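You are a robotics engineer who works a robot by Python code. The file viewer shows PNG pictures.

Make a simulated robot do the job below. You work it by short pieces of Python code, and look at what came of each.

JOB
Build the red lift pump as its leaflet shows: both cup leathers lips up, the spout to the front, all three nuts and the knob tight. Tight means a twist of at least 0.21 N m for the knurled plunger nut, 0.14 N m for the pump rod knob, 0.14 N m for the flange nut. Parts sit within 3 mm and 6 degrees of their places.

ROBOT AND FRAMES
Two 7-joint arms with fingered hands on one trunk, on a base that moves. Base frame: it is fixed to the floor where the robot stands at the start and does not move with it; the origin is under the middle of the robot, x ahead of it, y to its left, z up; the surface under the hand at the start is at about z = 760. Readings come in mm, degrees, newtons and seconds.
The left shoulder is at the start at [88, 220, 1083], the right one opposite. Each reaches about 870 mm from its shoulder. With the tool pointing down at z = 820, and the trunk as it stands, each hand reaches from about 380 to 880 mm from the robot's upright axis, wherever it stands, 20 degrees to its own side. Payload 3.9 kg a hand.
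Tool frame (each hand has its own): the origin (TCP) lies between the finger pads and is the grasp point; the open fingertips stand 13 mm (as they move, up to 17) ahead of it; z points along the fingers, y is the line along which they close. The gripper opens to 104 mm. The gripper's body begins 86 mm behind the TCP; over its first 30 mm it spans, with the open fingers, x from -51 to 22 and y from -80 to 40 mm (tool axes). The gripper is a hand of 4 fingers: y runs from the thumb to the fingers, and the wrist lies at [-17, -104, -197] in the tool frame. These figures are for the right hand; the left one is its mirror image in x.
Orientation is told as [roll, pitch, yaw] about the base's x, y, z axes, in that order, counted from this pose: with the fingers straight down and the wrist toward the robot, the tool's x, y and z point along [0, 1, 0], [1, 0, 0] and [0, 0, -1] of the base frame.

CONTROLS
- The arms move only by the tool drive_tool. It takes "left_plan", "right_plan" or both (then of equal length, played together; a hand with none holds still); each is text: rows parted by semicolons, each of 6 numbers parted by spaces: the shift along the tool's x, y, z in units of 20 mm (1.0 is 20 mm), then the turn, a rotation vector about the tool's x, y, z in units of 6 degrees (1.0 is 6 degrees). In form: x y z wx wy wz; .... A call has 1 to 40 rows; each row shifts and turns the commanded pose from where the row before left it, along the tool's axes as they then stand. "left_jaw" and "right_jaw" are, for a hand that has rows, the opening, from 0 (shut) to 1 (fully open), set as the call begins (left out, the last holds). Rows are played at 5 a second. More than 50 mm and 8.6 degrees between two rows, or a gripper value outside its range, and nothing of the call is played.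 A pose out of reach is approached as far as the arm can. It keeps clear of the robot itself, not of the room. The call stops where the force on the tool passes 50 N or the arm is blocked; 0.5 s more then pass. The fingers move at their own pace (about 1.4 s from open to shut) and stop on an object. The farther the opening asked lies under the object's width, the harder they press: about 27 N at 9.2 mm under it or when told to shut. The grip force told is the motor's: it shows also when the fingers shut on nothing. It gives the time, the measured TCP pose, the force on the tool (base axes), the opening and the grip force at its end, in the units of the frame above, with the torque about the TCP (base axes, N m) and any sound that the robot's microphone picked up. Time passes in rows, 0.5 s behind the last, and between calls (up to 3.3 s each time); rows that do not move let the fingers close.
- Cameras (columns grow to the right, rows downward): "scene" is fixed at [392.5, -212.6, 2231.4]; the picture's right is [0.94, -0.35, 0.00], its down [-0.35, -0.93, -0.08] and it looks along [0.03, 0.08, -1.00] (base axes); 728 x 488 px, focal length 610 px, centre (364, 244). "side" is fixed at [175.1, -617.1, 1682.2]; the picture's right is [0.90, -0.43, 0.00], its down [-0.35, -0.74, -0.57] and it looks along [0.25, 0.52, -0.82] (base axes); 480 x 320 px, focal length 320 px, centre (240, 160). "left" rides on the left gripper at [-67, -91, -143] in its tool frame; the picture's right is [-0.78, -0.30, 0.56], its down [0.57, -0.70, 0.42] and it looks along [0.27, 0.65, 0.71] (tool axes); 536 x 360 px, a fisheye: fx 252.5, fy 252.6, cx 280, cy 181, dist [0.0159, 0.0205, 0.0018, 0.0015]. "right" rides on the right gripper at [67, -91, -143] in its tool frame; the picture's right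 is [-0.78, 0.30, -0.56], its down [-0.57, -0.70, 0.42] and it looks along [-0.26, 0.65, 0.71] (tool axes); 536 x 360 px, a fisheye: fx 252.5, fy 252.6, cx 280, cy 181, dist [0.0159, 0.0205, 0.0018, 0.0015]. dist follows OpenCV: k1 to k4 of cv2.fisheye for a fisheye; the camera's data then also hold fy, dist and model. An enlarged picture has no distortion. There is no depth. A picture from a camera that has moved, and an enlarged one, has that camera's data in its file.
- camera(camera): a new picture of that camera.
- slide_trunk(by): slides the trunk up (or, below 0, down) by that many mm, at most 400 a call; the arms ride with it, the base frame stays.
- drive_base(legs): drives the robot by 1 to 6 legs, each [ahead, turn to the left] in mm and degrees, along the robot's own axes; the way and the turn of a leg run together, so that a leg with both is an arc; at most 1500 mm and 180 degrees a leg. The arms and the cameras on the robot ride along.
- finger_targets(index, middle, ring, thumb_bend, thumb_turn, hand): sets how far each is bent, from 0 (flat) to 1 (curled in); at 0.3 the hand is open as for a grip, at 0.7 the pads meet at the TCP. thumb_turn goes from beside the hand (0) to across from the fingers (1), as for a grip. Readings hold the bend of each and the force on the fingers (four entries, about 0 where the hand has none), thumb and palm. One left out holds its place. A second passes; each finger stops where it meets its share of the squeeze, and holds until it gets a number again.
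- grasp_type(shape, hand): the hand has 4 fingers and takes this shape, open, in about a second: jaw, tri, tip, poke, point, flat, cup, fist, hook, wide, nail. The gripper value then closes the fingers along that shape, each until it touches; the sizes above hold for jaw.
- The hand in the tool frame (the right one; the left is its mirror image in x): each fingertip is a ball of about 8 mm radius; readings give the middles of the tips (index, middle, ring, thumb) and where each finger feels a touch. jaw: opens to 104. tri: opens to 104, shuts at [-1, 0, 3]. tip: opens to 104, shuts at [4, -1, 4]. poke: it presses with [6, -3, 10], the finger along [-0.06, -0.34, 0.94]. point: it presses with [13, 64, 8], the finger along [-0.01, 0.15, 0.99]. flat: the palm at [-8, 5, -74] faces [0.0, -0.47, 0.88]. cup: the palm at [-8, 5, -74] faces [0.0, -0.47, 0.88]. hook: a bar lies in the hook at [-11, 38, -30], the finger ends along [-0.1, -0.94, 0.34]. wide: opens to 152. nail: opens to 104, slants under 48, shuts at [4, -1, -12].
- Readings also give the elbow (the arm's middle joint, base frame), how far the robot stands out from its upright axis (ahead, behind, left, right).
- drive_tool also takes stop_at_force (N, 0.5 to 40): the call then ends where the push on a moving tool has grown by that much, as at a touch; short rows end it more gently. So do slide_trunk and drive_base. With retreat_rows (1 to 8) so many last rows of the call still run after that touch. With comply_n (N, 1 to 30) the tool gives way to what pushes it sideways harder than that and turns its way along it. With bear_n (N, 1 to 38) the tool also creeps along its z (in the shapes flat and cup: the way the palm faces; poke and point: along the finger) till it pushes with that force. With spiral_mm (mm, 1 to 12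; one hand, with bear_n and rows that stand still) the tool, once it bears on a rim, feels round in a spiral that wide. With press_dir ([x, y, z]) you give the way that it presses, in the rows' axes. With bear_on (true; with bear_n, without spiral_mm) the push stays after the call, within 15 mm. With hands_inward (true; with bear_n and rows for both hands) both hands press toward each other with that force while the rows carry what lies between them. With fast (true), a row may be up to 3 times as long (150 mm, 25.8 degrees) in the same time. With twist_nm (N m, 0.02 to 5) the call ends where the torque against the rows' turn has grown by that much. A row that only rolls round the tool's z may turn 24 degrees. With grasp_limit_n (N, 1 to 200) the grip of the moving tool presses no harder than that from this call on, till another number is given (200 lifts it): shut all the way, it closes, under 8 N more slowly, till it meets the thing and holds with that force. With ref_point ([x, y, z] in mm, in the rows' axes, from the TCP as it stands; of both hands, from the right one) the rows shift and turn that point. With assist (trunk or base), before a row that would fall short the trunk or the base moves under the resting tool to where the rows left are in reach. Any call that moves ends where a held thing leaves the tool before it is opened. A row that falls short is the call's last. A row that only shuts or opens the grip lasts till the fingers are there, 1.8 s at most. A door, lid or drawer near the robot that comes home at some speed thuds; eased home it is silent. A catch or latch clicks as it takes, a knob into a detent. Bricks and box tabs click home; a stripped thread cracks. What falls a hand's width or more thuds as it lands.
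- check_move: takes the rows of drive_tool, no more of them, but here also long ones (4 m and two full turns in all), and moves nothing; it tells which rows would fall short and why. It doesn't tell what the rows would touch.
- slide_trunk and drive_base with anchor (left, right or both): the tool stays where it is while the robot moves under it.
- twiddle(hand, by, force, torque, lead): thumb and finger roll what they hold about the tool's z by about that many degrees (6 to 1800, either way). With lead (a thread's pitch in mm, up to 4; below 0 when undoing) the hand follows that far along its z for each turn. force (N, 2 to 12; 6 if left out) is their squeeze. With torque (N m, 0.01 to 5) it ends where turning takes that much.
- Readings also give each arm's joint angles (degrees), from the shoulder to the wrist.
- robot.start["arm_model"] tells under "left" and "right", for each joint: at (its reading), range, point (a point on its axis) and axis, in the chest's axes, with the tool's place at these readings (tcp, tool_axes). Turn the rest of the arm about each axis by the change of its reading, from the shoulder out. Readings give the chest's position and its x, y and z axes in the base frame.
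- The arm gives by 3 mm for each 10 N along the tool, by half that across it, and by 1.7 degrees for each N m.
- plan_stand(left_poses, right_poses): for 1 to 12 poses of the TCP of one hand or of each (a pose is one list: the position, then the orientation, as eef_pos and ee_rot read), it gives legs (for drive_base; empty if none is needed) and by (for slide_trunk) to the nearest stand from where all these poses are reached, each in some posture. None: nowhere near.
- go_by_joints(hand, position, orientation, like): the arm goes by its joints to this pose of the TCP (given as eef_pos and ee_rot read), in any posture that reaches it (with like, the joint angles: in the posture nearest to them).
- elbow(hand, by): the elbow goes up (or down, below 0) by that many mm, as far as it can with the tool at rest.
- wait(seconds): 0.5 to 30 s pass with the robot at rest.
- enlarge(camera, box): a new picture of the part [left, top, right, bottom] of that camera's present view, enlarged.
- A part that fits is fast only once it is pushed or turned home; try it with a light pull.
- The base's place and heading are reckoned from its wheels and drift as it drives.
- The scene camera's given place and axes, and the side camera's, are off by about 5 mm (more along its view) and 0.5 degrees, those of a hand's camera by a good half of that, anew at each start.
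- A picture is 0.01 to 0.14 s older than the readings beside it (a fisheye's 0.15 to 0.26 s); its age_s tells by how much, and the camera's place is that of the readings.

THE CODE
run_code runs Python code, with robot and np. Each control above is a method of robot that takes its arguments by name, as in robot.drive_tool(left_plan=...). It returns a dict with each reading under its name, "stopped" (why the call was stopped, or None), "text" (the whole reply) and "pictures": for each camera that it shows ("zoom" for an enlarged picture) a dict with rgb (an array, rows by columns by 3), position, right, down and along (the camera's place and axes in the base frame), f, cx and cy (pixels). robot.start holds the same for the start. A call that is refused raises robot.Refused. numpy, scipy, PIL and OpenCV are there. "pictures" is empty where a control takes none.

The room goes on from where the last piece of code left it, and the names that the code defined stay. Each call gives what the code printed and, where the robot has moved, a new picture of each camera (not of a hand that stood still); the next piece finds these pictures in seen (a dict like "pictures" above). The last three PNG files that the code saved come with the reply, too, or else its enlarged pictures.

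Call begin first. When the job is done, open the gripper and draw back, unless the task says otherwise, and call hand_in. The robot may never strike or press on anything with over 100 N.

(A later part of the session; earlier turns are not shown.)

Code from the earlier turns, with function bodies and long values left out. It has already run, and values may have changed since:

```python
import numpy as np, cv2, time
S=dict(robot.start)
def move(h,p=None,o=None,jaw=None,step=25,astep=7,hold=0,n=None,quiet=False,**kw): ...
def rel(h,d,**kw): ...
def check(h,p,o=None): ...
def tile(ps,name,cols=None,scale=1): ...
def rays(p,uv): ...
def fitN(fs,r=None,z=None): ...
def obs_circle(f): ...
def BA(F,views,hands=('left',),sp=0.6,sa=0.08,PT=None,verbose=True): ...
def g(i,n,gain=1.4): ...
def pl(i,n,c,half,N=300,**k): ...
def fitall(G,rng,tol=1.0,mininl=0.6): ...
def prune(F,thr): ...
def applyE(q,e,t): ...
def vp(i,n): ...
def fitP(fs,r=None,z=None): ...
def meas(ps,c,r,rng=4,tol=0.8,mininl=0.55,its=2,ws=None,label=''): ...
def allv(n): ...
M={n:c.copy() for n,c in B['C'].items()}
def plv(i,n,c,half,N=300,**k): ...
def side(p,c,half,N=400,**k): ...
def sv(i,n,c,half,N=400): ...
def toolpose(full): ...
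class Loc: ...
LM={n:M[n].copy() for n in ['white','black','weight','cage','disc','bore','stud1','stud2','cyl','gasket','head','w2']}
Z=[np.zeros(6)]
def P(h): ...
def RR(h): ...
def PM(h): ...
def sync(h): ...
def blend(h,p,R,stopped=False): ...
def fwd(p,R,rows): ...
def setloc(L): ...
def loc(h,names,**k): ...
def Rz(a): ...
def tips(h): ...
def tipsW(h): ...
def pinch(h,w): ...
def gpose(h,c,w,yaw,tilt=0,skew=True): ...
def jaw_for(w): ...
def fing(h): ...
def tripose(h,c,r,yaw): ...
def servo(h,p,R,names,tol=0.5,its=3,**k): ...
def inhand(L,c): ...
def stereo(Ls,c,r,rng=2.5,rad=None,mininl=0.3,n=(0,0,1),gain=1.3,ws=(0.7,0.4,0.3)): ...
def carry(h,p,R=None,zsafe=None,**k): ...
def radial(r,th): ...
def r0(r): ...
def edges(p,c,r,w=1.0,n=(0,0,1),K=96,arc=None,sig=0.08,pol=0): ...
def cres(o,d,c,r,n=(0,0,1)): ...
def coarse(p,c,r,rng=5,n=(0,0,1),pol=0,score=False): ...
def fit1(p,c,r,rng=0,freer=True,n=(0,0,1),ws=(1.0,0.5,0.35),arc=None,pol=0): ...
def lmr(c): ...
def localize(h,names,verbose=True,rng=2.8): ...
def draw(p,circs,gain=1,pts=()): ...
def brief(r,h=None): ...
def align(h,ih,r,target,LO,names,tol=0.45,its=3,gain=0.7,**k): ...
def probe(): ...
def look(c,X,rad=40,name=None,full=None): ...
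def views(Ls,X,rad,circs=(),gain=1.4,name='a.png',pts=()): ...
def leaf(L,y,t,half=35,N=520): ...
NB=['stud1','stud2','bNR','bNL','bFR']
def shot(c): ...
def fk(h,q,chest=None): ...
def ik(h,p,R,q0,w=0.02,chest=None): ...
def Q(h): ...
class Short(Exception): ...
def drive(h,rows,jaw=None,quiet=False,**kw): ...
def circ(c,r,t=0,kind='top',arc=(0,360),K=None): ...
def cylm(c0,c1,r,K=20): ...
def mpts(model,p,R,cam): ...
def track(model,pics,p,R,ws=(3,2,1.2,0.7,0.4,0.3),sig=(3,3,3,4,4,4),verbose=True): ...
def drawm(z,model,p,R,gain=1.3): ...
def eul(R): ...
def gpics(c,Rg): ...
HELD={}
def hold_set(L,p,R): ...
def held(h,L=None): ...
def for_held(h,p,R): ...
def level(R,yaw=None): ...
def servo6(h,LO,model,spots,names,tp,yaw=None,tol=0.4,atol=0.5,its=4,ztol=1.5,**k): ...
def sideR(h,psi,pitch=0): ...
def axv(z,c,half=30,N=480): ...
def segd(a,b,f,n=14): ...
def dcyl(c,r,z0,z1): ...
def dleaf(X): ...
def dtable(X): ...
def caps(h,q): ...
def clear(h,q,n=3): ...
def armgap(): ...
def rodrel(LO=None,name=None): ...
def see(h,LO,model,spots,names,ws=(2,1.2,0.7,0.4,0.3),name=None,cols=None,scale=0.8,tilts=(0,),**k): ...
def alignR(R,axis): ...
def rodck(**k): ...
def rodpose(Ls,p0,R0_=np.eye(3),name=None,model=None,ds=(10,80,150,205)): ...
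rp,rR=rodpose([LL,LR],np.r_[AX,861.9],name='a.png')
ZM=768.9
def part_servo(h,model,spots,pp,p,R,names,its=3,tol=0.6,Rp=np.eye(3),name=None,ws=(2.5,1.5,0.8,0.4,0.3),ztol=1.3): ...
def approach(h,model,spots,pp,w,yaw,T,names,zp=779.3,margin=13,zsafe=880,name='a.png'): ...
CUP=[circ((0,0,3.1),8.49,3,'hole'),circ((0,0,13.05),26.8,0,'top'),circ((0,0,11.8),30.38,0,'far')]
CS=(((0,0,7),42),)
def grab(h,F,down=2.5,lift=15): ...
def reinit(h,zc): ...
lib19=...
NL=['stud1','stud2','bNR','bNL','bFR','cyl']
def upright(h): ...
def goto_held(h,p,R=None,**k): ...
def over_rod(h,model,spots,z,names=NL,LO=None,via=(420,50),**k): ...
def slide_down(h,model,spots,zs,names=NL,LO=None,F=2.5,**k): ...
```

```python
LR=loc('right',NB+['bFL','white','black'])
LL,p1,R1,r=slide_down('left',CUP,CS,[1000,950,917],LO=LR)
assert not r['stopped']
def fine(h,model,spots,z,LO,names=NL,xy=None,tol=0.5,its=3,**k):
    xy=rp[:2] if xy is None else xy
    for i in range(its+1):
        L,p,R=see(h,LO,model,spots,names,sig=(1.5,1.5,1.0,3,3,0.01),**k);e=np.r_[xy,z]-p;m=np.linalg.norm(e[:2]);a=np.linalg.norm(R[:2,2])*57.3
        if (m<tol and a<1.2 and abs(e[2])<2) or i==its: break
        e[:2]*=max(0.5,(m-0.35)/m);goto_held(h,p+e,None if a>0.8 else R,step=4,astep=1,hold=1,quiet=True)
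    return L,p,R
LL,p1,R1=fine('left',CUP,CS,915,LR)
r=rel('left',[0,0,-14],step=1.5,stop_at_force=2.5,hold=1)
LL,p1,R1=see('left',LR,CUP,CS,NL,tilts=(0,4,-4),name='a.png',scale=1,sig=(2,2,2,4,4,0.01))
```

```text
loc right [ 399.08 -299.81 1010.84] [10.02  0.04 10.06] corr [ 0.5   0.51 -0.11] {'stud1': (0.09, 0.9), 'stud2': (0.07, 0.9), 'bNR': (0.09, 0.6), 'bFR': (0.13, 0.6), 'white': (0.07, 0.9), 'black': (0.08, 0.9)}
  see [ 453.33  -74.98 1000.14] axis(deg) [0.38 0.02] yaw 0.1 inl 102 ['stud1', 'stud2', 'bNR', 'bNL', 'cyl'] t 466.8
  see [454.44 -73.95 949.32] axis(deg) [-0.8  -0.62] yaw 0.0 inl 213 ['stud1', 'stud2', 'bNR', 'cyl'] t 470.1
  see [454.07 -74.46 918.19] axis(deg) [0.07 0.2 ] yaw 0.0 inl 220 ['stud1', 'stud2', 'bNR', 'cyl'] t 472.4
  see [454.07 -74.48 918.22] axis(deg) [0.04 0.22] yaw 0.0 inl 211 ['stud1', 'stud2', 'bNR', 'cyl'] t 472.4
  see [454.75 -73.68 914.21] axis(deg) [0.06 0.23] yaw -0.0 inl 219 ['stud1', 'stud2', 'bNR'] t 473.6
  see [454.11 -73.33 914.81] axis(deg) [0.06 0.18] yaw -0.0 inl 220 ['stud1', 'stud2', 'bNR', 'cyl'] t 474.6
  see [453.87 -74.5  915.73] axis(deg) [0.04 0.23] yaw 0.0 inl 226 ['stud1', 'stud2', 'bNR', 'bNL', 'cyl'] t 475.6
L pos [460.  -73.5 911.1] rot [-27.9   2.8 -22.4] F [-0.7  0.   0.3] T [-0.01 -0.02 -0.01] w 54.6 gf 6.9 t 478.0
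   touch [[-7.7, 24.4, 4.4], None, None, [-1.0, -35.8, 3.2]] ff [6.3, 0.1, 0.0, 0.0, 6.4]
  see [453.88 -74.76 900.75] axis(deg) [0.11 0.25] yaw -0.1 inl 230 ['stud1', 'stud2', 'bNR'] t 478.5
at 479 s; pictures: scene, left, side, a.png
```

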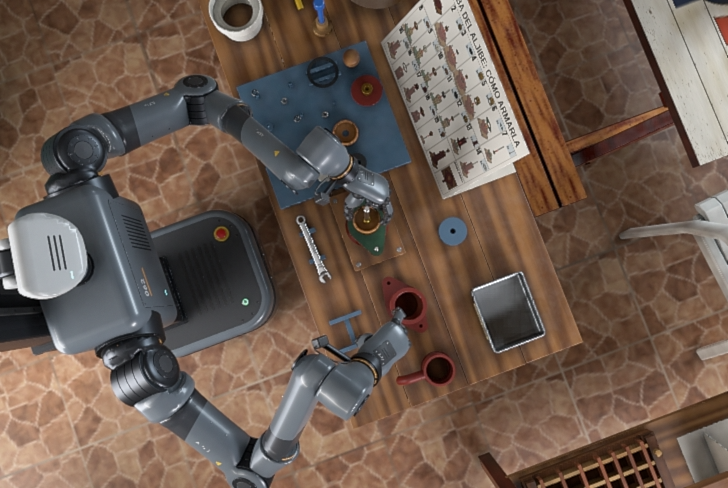

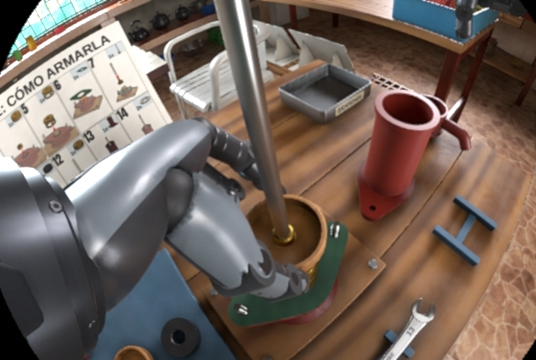

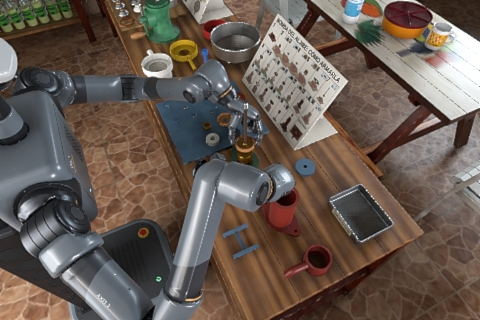

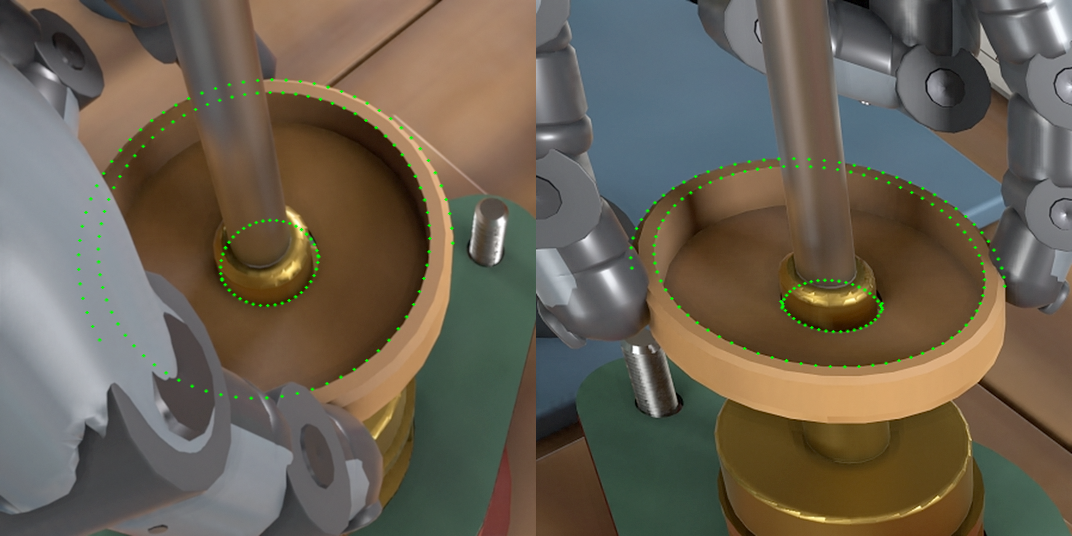

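```python
LL,p1,R1,r=slide_down('left',CUP,CS,[885,868],LO=LR)
if not r['stopped']:
    r=goto_held('left',np.r_[rp[:2],858],step=1,hold=1,stop_at_force=2.5)
LL,p1,R1=see('left',LR,CUP,CS,NL,tilts=(0,4,-4),name='a.png',scale=1,sig=(2,2,2,4,4,0.01))
def leave(h,w,up=30,out=70):
    T=tipsW(h);u=T[0]-T[3];d=np.cross([0,0,1],u);d/=np.linalg.norm(d);d*=1 if h=='left' else -1
    drive(h,Z*2,jaw=jaw_for(w),quiet=True)
    rel(h,[0,0,up],step=5,stop_at_force=2.5,quiet=True)
    return rel(h,d*out+[0,0,15],step=10,hold=1)
if p1[2]<863.5:
    leave('left',80)
    LL=loc('left',NL+['white','black'])
    rp,rR=rodpose([LL,LR],rp)
    zs=[L.look(np.r_[rp[:2],868],45) for L in(LL,LR)];zs=[z for z in zs if z is not None]
    p1,R1=track(CUP,zs,np.r_[rp[:2],861.9],np.eye(3),sig=(2,2,2,4,4,0.01));tile([drawm(z,CUP,p1,R1) for z in zs],'b.png')
```

```text
see [454.07 -73.59 885.22] axis(deg) [0.1  0.21] yaw -0.0 inl 225 ['stud1', 'stud2', 'bNR', 'bFR', 'cyl'] t 480.2
  see [454.48 -74.68 868.29] axis(deg) [-0.33 -0.78] yaw -0.1 inl 216 ['stud1', 'stud2', 'bNR', 'bFR'] t 482.1
L pos [460.7 -72.5 873. ] rot [-28.    2.7 -22.4] F [-0.8  0.4  1.1] T [-0.02  0.01 -0.01] w 54.5 gf 6.7 t 484.8
   touch [[-9.4, 24.0, 3.8], None, None, [-1.4, -35.6, 3.0]] ff [6.3, 0.0, 0.1, 0.0, 6.4]
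  STOPPED: stopped in row 11 (left hand): the force on the tool changed by as much as was asked; the commanded pose now l
  see [454.45 -73.69 861.26] axis(deg) [-0.01 -0.17] yaw -0.1 inl 226 ['stud1', 'stud2', 'bNR', 'bFR'] t 485.3
L pos [495.7 -10.9 918.9] rot [-28.4   2.7 -22.4] F [-0.3 -0.5 -0.4] T [-0.03 -0.02  0.02] w 79.4 gf 0.1 t 490.8
loc left [495.95 -10.59 917.59] [-28.4    2.7  -22.37] corr [ 0.76  0.6  -1.19] {'stud2': (0.07, 1.0), 'bNR': (0.09, 0.7), 'bFR': (0.08, 0.5), 'black': (0.04, 0.8)}
  track [453.94 -74.4  867.9 ] rot [ 0.1  -0.05 -0.  ] inl 383/1080
  top [ 453.76  -74.76 1084.7 ]
  track [454.26 -73.92 861.59] rot [-0.01 -0.04  0.  ] inl 261/320
at 491 s; pictures: scene, left, side, a.png, b.png
```

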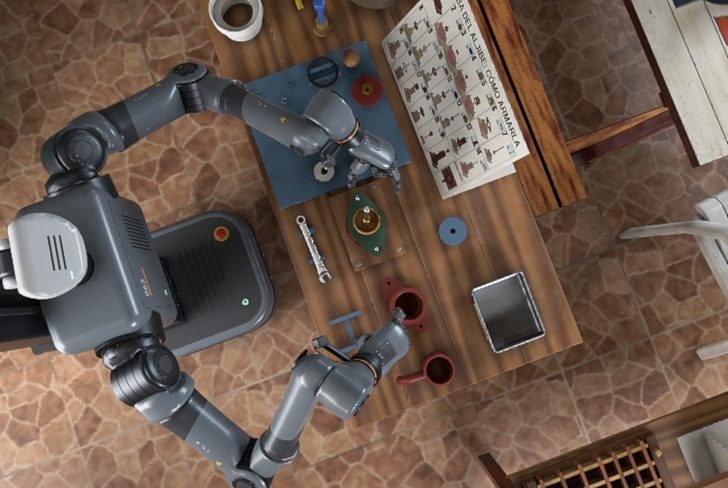

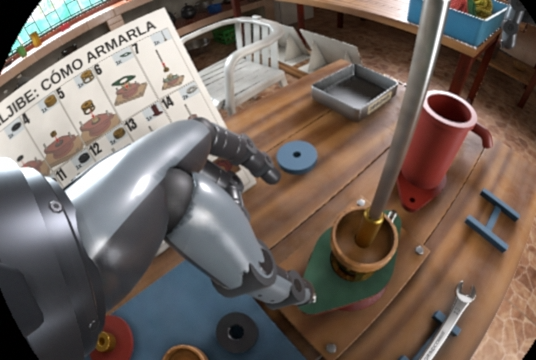

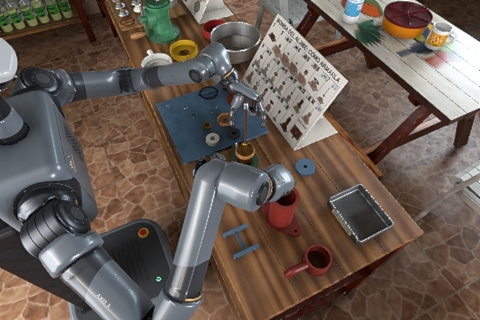

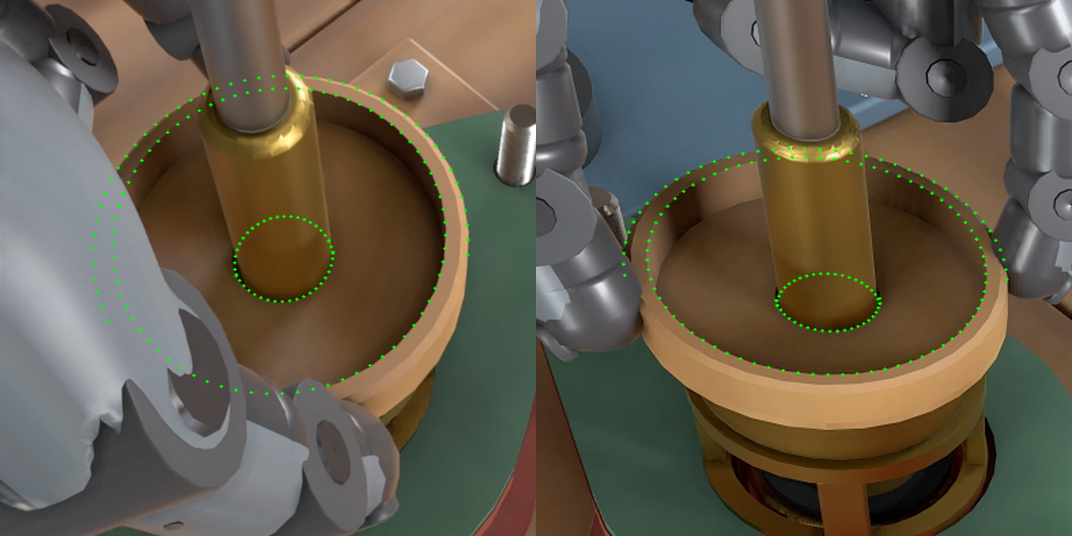

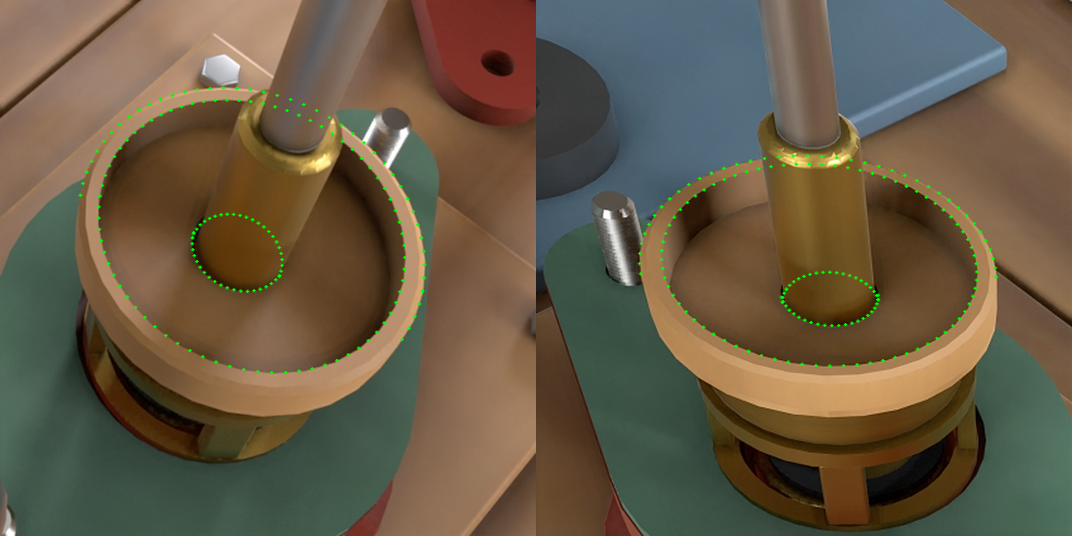

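```python
RODC=[cylm((0,0,57),(0,0,194),4.95,30),circ((0,0,216.8),3.9,0,'top')]
def rodpose(Ls,name=None,ds=(80,150,205)):
    global rp,rR
    p0=np.r_[rp[:2],861.7]
    zs=[z for z in [L.look(p0+[0,0,d],45) for L in Ls for d in ds] if z is not None]
    rp,rR=track(RODC,zs,p0,np.eye(3),sig=(2,2,0.05,0.5,0.5,0.01),verbose=False);print('  rod',rp,'top',rp+rR@[0,0,216.8],'inl',LASTINL)
    if name: tile([drawm(z,RODC,rp,rR) for z in zs],name,3,0.7)
    rp=rp+rR@[0,0,60];rp[2]=861.7
rodpose([LL,LR])
WHITE=[circ((0,0,16),23.93,0,'top'),circ((0,0,16),9.52,0,'top')]
WS=(((0,0,10),36),)
pp=np.r_[M['white'][:2],ZM];del LM['white']
LL,p1,R1=approach('left',WHITE,WS,pp,48,-30,28,['bNL','bNR','stud1','black','bFL'],zp=780.8,zsafe=900)
def grab(h,F,down=0,lift=15):
    if down:
        r=rel(h,[0,0,-down],step=0.8,stop_at_force=2,hold=1)
        if r['stopped']: rel(h,[0,0,1.0],quiet=True)
    r=drive(h,Z*2,jaw=0.0,grasp_limit_n=F)
    return rel(h,[0,0,lift],step=3,hold=1)
grab('left',8);reinit('left',12.5)
LL,p1,R1=see('left',None,WHITE,WS,['bNL','bNR','stud1','bFL'],ws=(3,2,1.2,0.7,0.4,0.3),tilts=(0,3,-3),name='b.png',scale=1,sig=(2,2,2,4,4,0.01))
```

```text
rod [453.9  -74.44 861.61] top [ 453.79  -74.67 1078.41] inl 217
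L pos [408.7  88.4 810.2] rot [-28.    3.4 -21.2] F [-0.4  0.2  0.2] T [ 0.02  0.04 -0.03] w 58.9 gf 0.0 t 494.7
[(75, 'palm', 'table'), (94, 'palm', 'pump'), (103, 'neck', 'table')] [(329, 'upper', 'upper'), (395, 'cam', 'cam')]
  part at [404.2   83.65 768.89] inl 91 err [-1.82 -0.26  0.63] ['bNL', 'bNR', 'stud1']
  part at [404.34  83.48 768.78] inl 92 err [ 0.13  0.18 -0.13] ['bNL', 'bNR', 'stud1']
L pos [407.   89.7 783.4] rot [-27.9   2.9 -21. ] F [0.4 0.2 0.2] T [ 0.02  0.01 -0.01] w 58.9 gf 0.0 t 498.1
  part at [404.22  83.54 768.78] inl 104 err [-0.31 -1.02 -1.59] ['bNL', 'bNR', 'stud1']
  part at [404.01  83.73 769.02] inl 104 err [-0.1  -0.09  0.65] ['bNL', 'bNR', 'stud1', 'bFL']
L pos [407.1  89.4 782.8] rot [-27.9   2.9 -21.6] F [-0.12 -0.16  0.41] T [-0.02  0.03 -0.01] w 41.2 gf 8.4 t 501.4
   touch [[-7.4, 21.9, 4.1], None, None, [-0.6, -25.7, 3.3]] ff [7.2, 0.0, 0.1, 0.1, 7.6]
L pos [407.   88.2 798.8] rot [-27.9   2.9 -21.6] F [-0.5 -0.3  0.1] T [0.   0.01 0.01] w 42.1 gf 8.5 t 502.9
   touch [[-7.5, 21.8, 4.1], None, None, [0.2, -24.9, 3.1]] ff [7.5, 0.0, 0.0, 0.0, 7.7]
  see [403.03  84.8  784.45] axis(deg) [-0.01 -1.59] yaw 0.1 inl 73 ['bNR', 'stud1', 'bFL'] t 503.4
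at 503 s; pictures: scene, left, side, a.png, b.png
```

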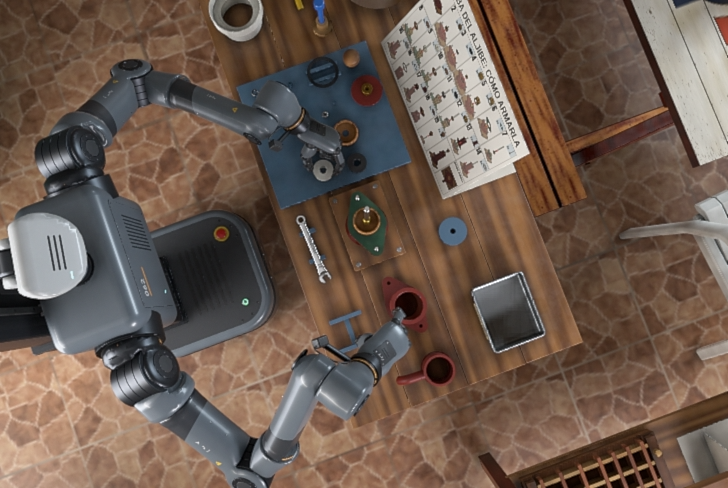

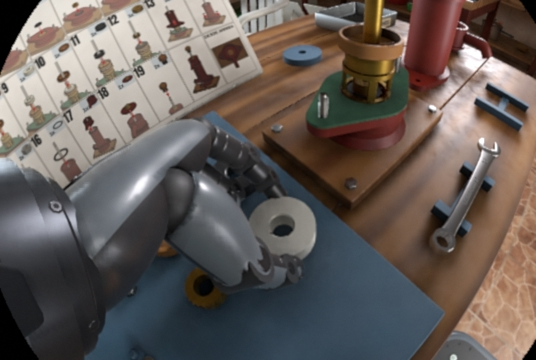

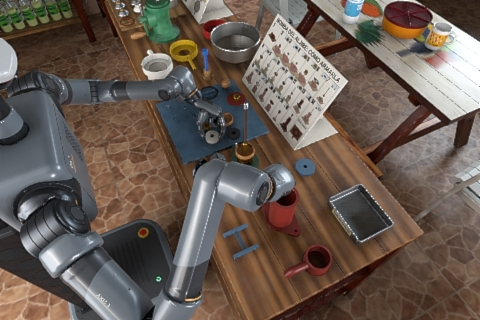

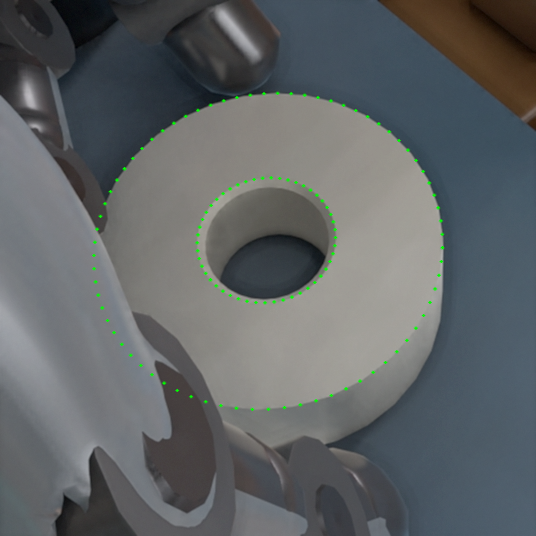

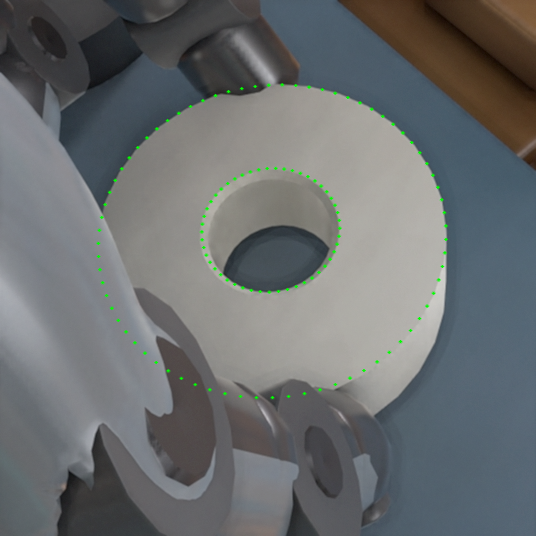

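```python
WHITE=[circ((0,0,16),23.93,0,'top'),circ((0,0,16),9.52,0,'top'),circ((0,0,0),23.93,0,'near')]
LL,p1,R1=see('left',None,WHITE,WS,['bNL','bNR','stud1','bFL'],tilts=(0,2,-2),sig=(2,2,2,4,4,0.01))
LL,p1,R1=over_rod('left',WHITE,WS,1090)
LL,p1,R1,r=slide_down('left',WHITE,WS,[1055,1000,950,917],LO=LR)
assert not r['stopped']
LL,p1,R1=fine('left',WHITE,WS,915,LR)
r=rel('left',[0,0,-14],step=1.5,stop_at_force=2.5,hold=1)
LL,p1,R1=see('left',LR,WHITE,WS,NL,tilts=(0,4,-4),name='a.png',scale=1,sig=(2,2,2,4,4,0.01))
```

```text
see [402.41  85.14 785.36] axis(deg) [-0.29  0.14] yaw 0.1 inl 118 ['bNR', 'stud1', 'bFL'] t 503.4
[(72, 'palm', 'rod'), (113, 'neck', 'rod'), (174, 'cam', 'rod')] [(224, 'cam', 'cam'), (244, 'palm', 'palm')]
  see [ 453.62  -74.53 1087.05] axis(deg) [-0.25  0.43] yaw 0.1 inl 108 ['stud1', 'stud2', 'bNR', 'bNL', 'bFR', 'cyl'] t 511.7
  see [ 453.95  -73.86 1056.12] axis(deg) [ 0.03 -0.27] yaw -0.0 inl 110 ['stud1', 'stud2', 'bNR', 'bFR', 'cyl'] t 513.9
  see [454.67 -75.21 999.42] axis(deg) [ 0.8  -0.31] yaw 0.0 inl 98 ['stud1', 'stud2', 'bNR', 'bNL', 'cyl'] t 517.2
  see [452.16 -74.21 950.48] axis(deg) [0.17 0.1 ] yaw 0.0 inl 235 ['stud1', 'stud2', 'bNR', 'bNL'] t 520.2
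  see [455.7  -74.65 916.59] axis(deg) [-0.75  0.31] yaw -0.0 inl 217 ['stud1', 'stud2', 'bNR', 'bNL', 'bFR'] t 522.6
  see [455.73 -74.68 916.53] axis(deg) [-0.79  0.28] yaw -0.0 inl 223 ['stud1', 'stud2', 'bNR', 'bNL', 'bFR'] t 522.6
  see [454.37 -74.57 915.75] axis(deg) [ 0.15 -0.  ] yaw 0.0 inl 237 ['stud1', 'stud2', 'bNR', 'bNL', 'bFR'] t 523.6
  see [454.11 -74.69 915.34] axis(deg) [ 0.11 -0.01] yaw 0.0 inl 239 ['stud1', 'stud2', 'bNR', 'bNL', 'bFR'] t 524.8
L pos [456.7 -71.4 915.8] rot [-27.6   3.2 -21.6] F [ 1.  -0.2 -0.1] T [-0.03  0.01  0.02] w 42.1 gf 7.9 t 527.2
   touch [[-8.0, 22.3, 3.2], None, None, [-1.1, -26.0, 2.5]] ff [7.6, 0.1, 0.1, 0.0, 7.5]
  see [453.34 -74.58 901.93] axis(deg) [ 0.02 -1.03] yaw 0.0 inl 233 ['stud1', 'stud2', 'bNR', 'bNL', 'bFR'] t 527.7
at 528 s; pictures: scene, left, side, a.png
```

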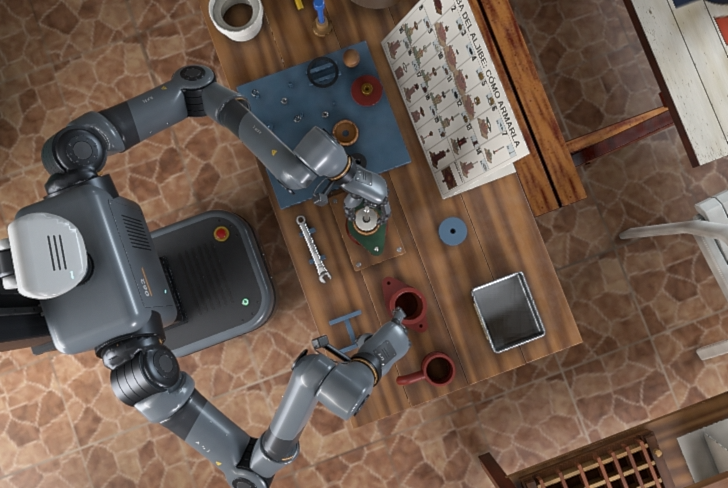

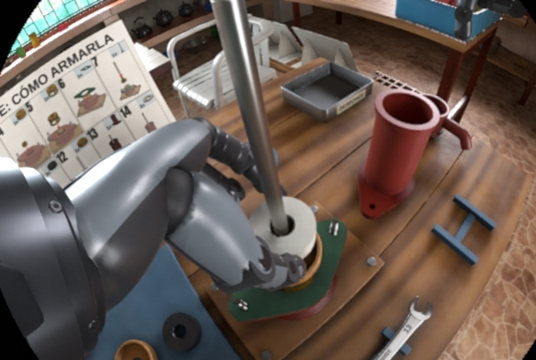

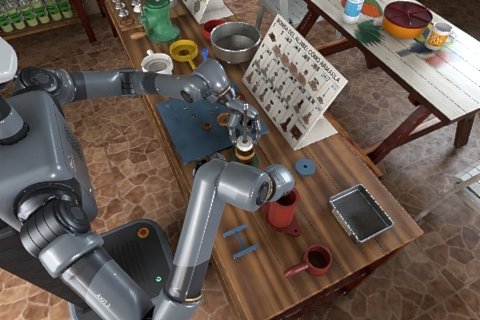

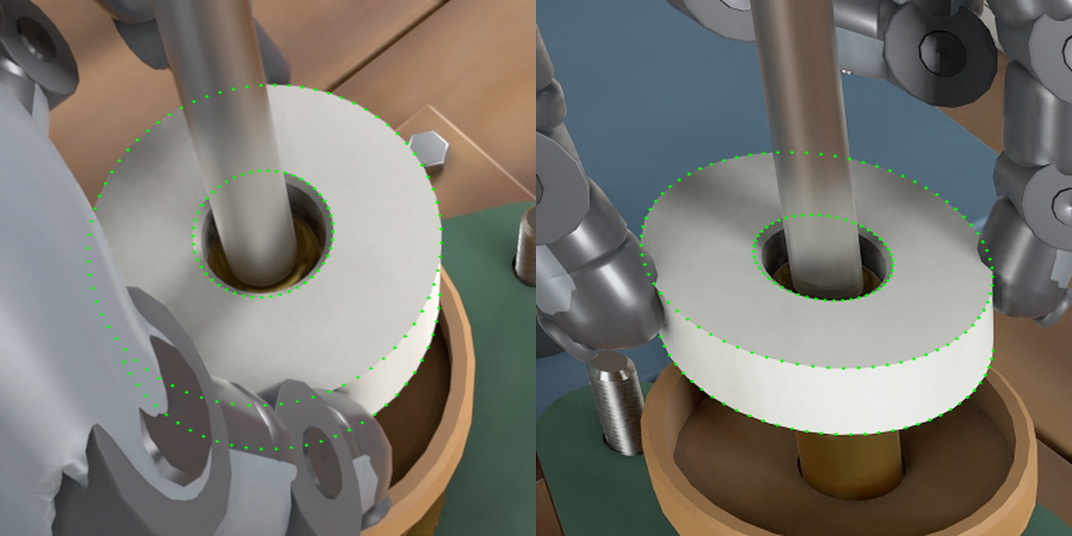

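```python
LL,p1,R1,r=slide_down('left',WHITE,WS,[886,874],LO=LR)
if p1[2]<877:
    leave('left',64)
    LL=loc('left',NL+['black'])
    rodpose([LL,LR])
    zs=[L.look(np.r_[rp[:2],875],45) for L in(LL,LR)];zs=[z for z in zs if z is not None]
    p1,R1=track(WHITE[:2],zs,np.r_[rp[:2],864.7],np.eye(3),sig=(2,2,2,4,4,0.01));tile([drawm(z,WHITE[:2],p1,R1) for z in zs],'a.png')
else: views([LL,LR],p1,45)
```

```text
see [453.99 -75.02 885.85] axis(deg) [-0.3   0.43] yaw -0.1 inl 230 ['stud1', 'stud2', 'bNR', 'bNL', 'bFR'] t 529.4
  see [453.08 -74.4  873.32] axis(deg) [ 0.12 -0.01] yaw -0.1 inl 229 ['stud1', 'stud2', 'bNR', 'bNL', 'bFR'] t 531.2
L pos [493.   -8.4 932.1] rot [-28.1   3.3 -21.7] F [ 0.6 -0.5 -0.3] T [ 0.01 -0.01  0.02] w 65.9 gf 0.0 t 536.5
loc left [492.54  -7.99 931.96] [-28.01   3.37 -21.66] corr [ 0.79  0.7  -1.6 ] {'stud1': (0.07, 1.0), 'stud2': (0.07, 0.9), 'bNR': (0.11, 0.6), 'bNL': (0.21, 0.5), 'bFR': (0.1, 0.5), 'black': (0.11, 0.8)}
  rod [453.75 -74.69 861.61] top [ 453.73  -74.67 1078.41] inl 276
  track [453.85 -74.3  864.65] rot [-0.14  0.1  -0.  ] inl 198/246
at 537 s; pictures: scene, left, side, a.png
```

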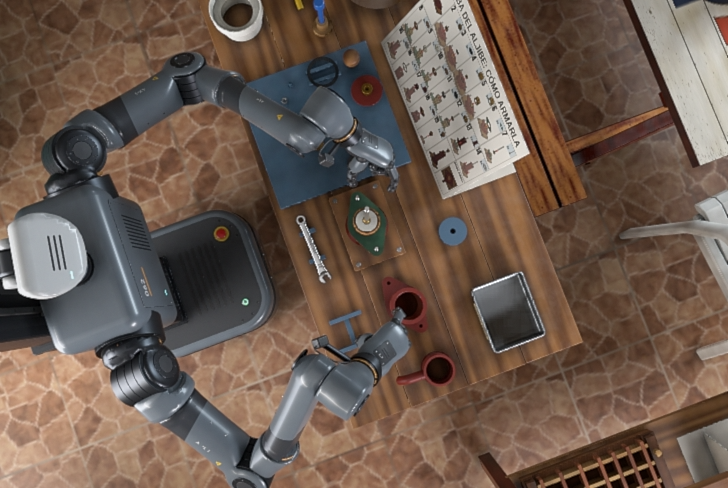

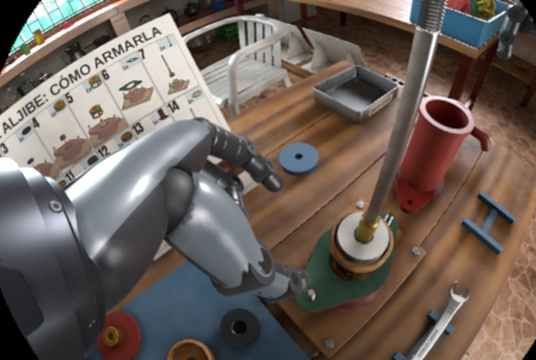

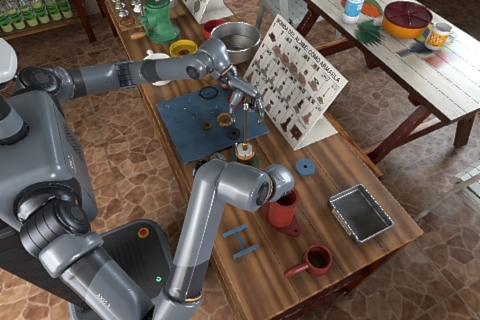

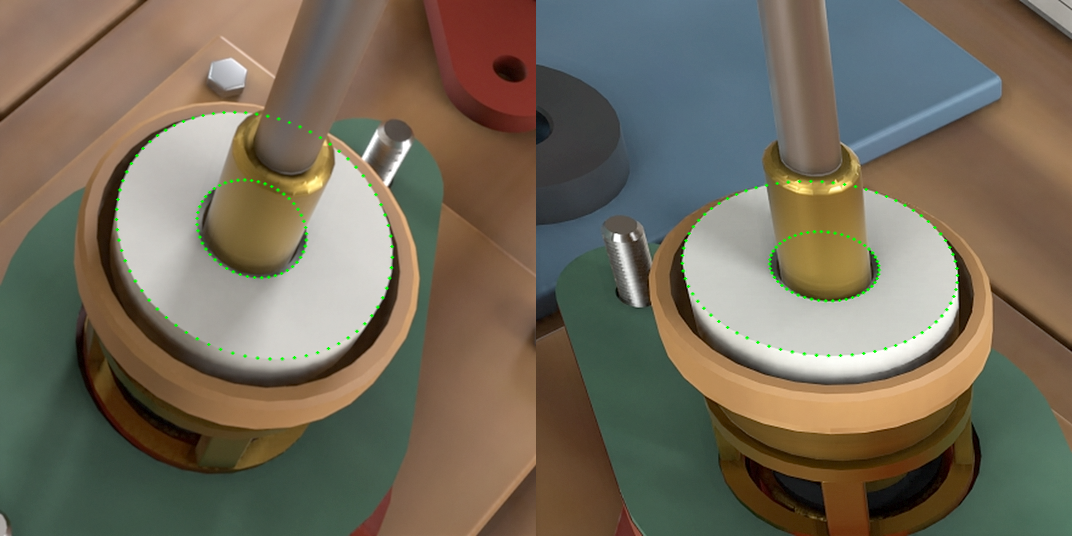

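```python
pp=np.r_[M['cup2'][:2],ZM];del LM['cup2']
NM=['bNL','stud1','black','bFL','bNR']
LL,p1,R1=approach('left',CUP,CS,pp,60,-30,28,NM,zp=779.0,zsafe=900)
grab('left',7,down=2);reinit('left',10)
LL,p1,R1=see('left',None,CUP,CS,NM,ws=(3,2,1.2,0.7,0.4,0.3),tilts=(0,3,-3),name='b.png',scale=1,sig=(2,2,2,4,4,0.01))
assert LASTINL>0 and np.linalg.norm(R1[:2,2])<0.08
```

```text
L pos [488.6 160.1 808.5] rot [-28.1   2.4 -22.5] F [-0.8 -0.5  0.5] T [-0.04 -0.02  0.  ] w 71.2 gf 0.0 t 540.7
[(74, 'palm', 'table'), (100, 'neck', 'table'), (101, 'wrist', 'bottle')] [(329, 'upper', 'upper'), (475, 'cam', 'cam')]
  part at [485.14 155.69 769.28] inl 116 err [-0.1   1.13  0.43] ['bNL', 'stud1', 'black', 'bNR']
  part at [485.16 155.66 769.26] inl 112 err [-0.07  0.97  0.2 ] ['bNL', 'stud1', 'black', 'bNR']
L pos [487.4 162.4 781.9] rot [-27.9   2.7 -22.9] F [ 0.4 -0.3  0.4] T [ 0.03 -0.01 -0.01] w 71.2 gf 0.1 t 544.1
  part at [485.2  155.72 769.19] inl 121 err [ 0.02 -1.43 -0.59] ['bNL', 'stud1', 'black', 'bNR']
  part at [485.15 155.57 769.28] inl 119 err [ 0.23 -0.51 -0.46] ['bNL', 'stud1', 'black', 'bNR']
L pos [488.3 161.4 780.7] rot [-27.8   2.9 -22.9] F [-0.6  1.1 -0.1] T [-0.04 -0.01  0.05] w 71.4 gf 0.1 t 547.1
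  STOPPED: stopped in row 4 (left hand): the force on the tool changed by as much as was asked; the commanded pose now li
L pos [488.3 161.8 782.4] rot [-27.8   2.9 -22.9] F [-0.13 -0.38  0.41] T [0.01 0.07 0.  ] w 56.1 gf 6.6 t 549.3
   touch [[-9.1, 26.6, 3.3], None, None, [-0.1, -33.8, 2.9]] ff [6.1, 0.0, 0.1, 0.0, 6.7]
L pos [489.4 161.1 798.3] rot [-27.7   2.8 -23. ] F [ 0.2 -0.5  0.1] T [ 0.01 -0.02  0.  ] w 54.4 gf 7.3 t 550.7
   touch [[-9.2, 27.4, 3.9], None, None, [-1.4, -32.1, 2.8]] ff [6.7, 0.0, 0.1, 0.0, 6.7]
  see [484.57 157.59 785.48] axis(deg) [-0.02  0.38] yaw 0.1 inl 109 ['bNL', 'stud1', 'black'] t 551.2
at 551 s; pictures: scene, left, side, a.png, b.png
```

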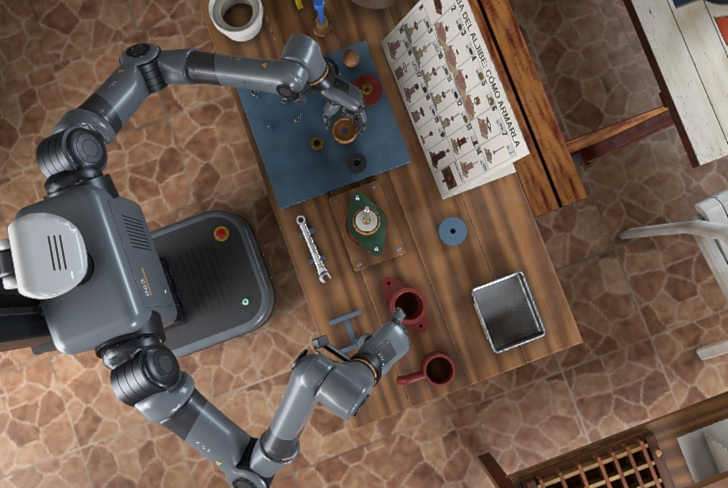

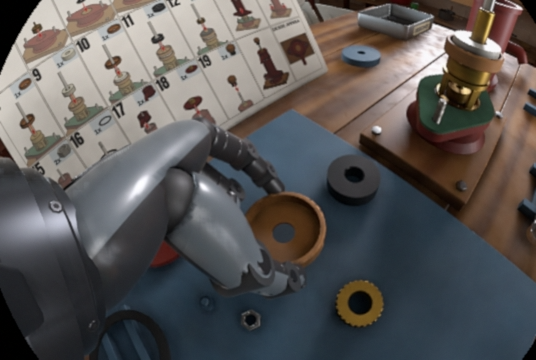

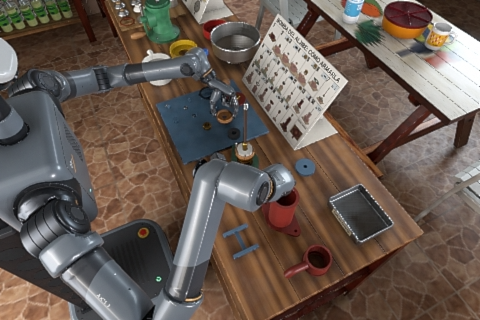

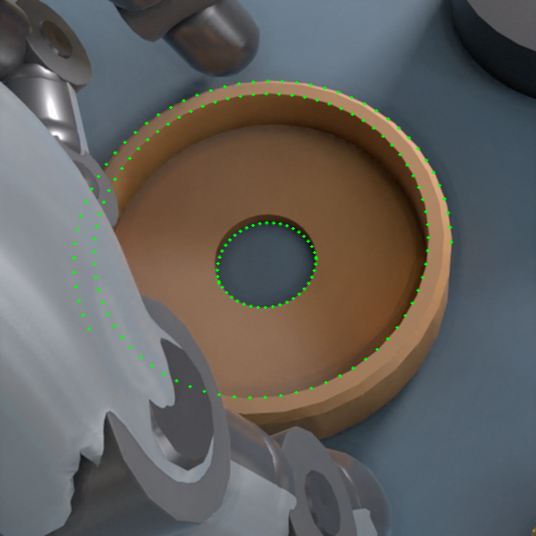

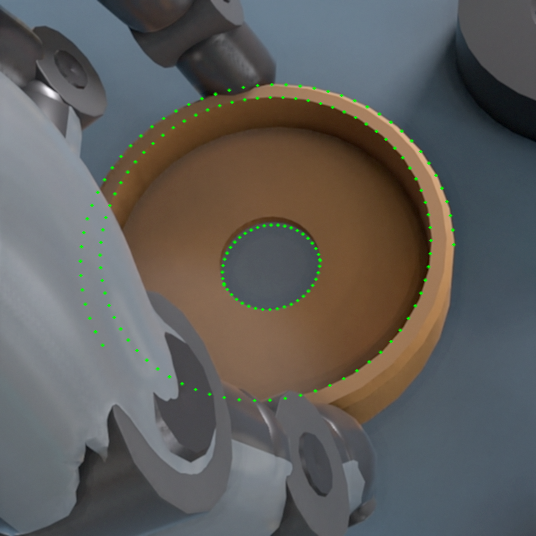

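```python
LL,p1,R1=over_rod('left',CUP,CS,1090)
LL,p1,R1,r=slide_down('left',CUP,CS,[1060,1000,950,917],LO=LR)
assert not r['stopped']
LL,p1,R1=fine('left',CUP,CS,915,LR)
r=rel('left',[0,0,-14],step=1.5,stop_at_force=2.5,hold=1)
LL,p1,R1=see('left',LR,CUP,CS,NL,tilts=(0,4,-4),name='a.png',scale=1,sig=(2,2,2,4,4,0.01))
if not r['stopped'] and np.linalg.norm(R1[:2,2])<0.07:
    r=goto_held('left',np.r_[rp[:2],877],step=1.2,hold=1,stop_at_force=2.5)
    LL,p1,R1=see('left',LR,CUP,CS,NL,tilts=(0,4,-4),name='a.png',scale=1,sig=(2,2,2,4,4,0.01))
    if p1[2]<882.5:
        leave('left',80)
        LL=loc('left',NL+['black']);rodpose([LL,LR])
        zs=[L.look(np.r_[rp[:2],887],45) for L in(LL,LR)];zs=[z for z in zs if z is not None]
        p1,R1=track(CUP,zs,np.r_[rp[:2],880.7],np.eye(3),sig=(2,2,2,4,4,0.01));tile([drawm(z,CUP,p1,R1) for z in zs],'a.png')
```

```text
[(71, 'palm', 'rod'), (114, 'neck', 'rod'), (174, 'cam', 'rod')] [(225, 'cam', 'cam'), (244, 'palm', 'palm')]
  see [ 454.19  -72.7  1087.44] axis(deg) [ 0.16 -0.03] yaw 0.5 inl 109 ['stud1', 'stud2', 'bNR', 'bNL', 'cyl'] t 559.9
  see [ 453.12  -75.53 1090.25] axis(deg) [-0.18  0.11] yaw 0.5 inl 103 ['stud1', 'stud2', 'bNR', 'bNL', 'cyl'] t 561.2
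  see [ 453.39  -75.6  1089.78] axis(deg) [-0.2   0.23] yaw 0.5 inl 106 ['stud1', 'stud2', 'bNR', 'bNL', 'cyl'] t 562.2
  see [ 454.58  -74.52 1060.25] axis(deg) [ 0.3  -0.08] yaw 0.5 inl 103 ['stud1', 'stud2', 'bNR', 'bNL', 'cyl'] t 564.3
  see [ 453.27  -74.68 1001.42] axis(deg) [-0.24 -0.02] yaw 0.5 inl 96 ['stud1', 'stud2', 'bNR', 'bNL'] t 567.9
  see [453.64 -73.07 949.75] axis(deg) [-0.   -0.53] yaw 0.5 inl 209 ['stud1', 'stud2', 'bNR', 'bNL', 'cyl'] t 571.0
  see [454.33 -75.12 916.28] axis(deg) [-0.33  0.16] yaw 0.5 inl 209 ['stud1', 'stud2', 'bNR', 'bNL', 'cyl'] t 573.4
  see [454.35 -75.12 916.26] axis(deg) [-0.34  0.17] yaw 0.5 inl 213 ['stud1', 'stud2', 'bNR', 'bNL', 'cyl'] t 573.4
  see [454.47 -75.13 914.92] axis(deg) [-0.36  0.06] yaw 0.4 inl 212 ['stud1', 'stud2', 'bNR', 'bNL'] t 574.4
  see [454.51 -75.1  914.94] axis(deg) [-0.39  0.02] yaw 0.4 inl 215 ['stud1', 'stud2', 'bNR', 'bNL'] t 575.4
  see [453.73 -74.73 915.76] axis(deg) [-0.23  0.08] yaw 0.4 inl 214 ['stud1', 'stud2', 'bNR', 'bNL'] t 576.4
L pos [457.8 -69.7 914.7] rot [-27.9   3.  -22.5] F [ 0.1 -0.1 -0.7] T [ 0.   -0.01  0.  ] w 55.7 gf 7.0 t 578.8
   touch [[-8.5, 28.0, 4.8], None, None, [-0.6, -32.2, 3.4]] ff [6.4, 0.1, 0.0, 0.0, 6.5]
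  see [453.59 -73.9  901.21] axis(deg) [-0.35  0.09] yaw 0.4 inl 229 ['stud1', 'stud2', 'bNR', 'bNL'] t 579.3
L pos [457.4 -69.9 893. ] rot [-28.    3.6 -22.6] F [-0.3 -0.5 -0.1] T [-0.01 -0.02 -0.01] w 55.7 gf 6.9 t 584.3
   touch [[-9.1, 28.1, 4.9], None, None, [-2.1, -31.3, 3.5]] ff [6.6, 0.0, 0.1, 0.0, 6.4]
  STOPPED: stopped in row 22 (left hand): the force on the tool changed by as much as was asked; the commanded pose now l
  see [454.73 -74.4  880.18] axis(deg) [-0.02 -0.15] yaw 0.5 inl 223 ['stud1', 'stud2', 'bNR', 'bNL', 'bFR'] t 584.8
L pos [493.4  -8.8 937.4] rot [-28.    3.6 -22.6] F [ 1.3  0.5 -0.4] T [0.   0.01 0.01] w 81.3 gf 0.0 t 590.0
loc left [493.48  -8.45 937.47] [-27.76   3.55 -22.36] corr [0.36 0.79 0.13] {'bNL': (0.08, 0.6), 'black': (0.1, 0.8)}
  rod [453.57 -75.05 861.69] top [ 453.42  -75.3  1078.49] inl 237
  track [454.08 -75.05 881.32] rot [-0.1   0.31 -0.  ] inl 207/320
at 591 s; pictures: scene, left, side, a.png
```

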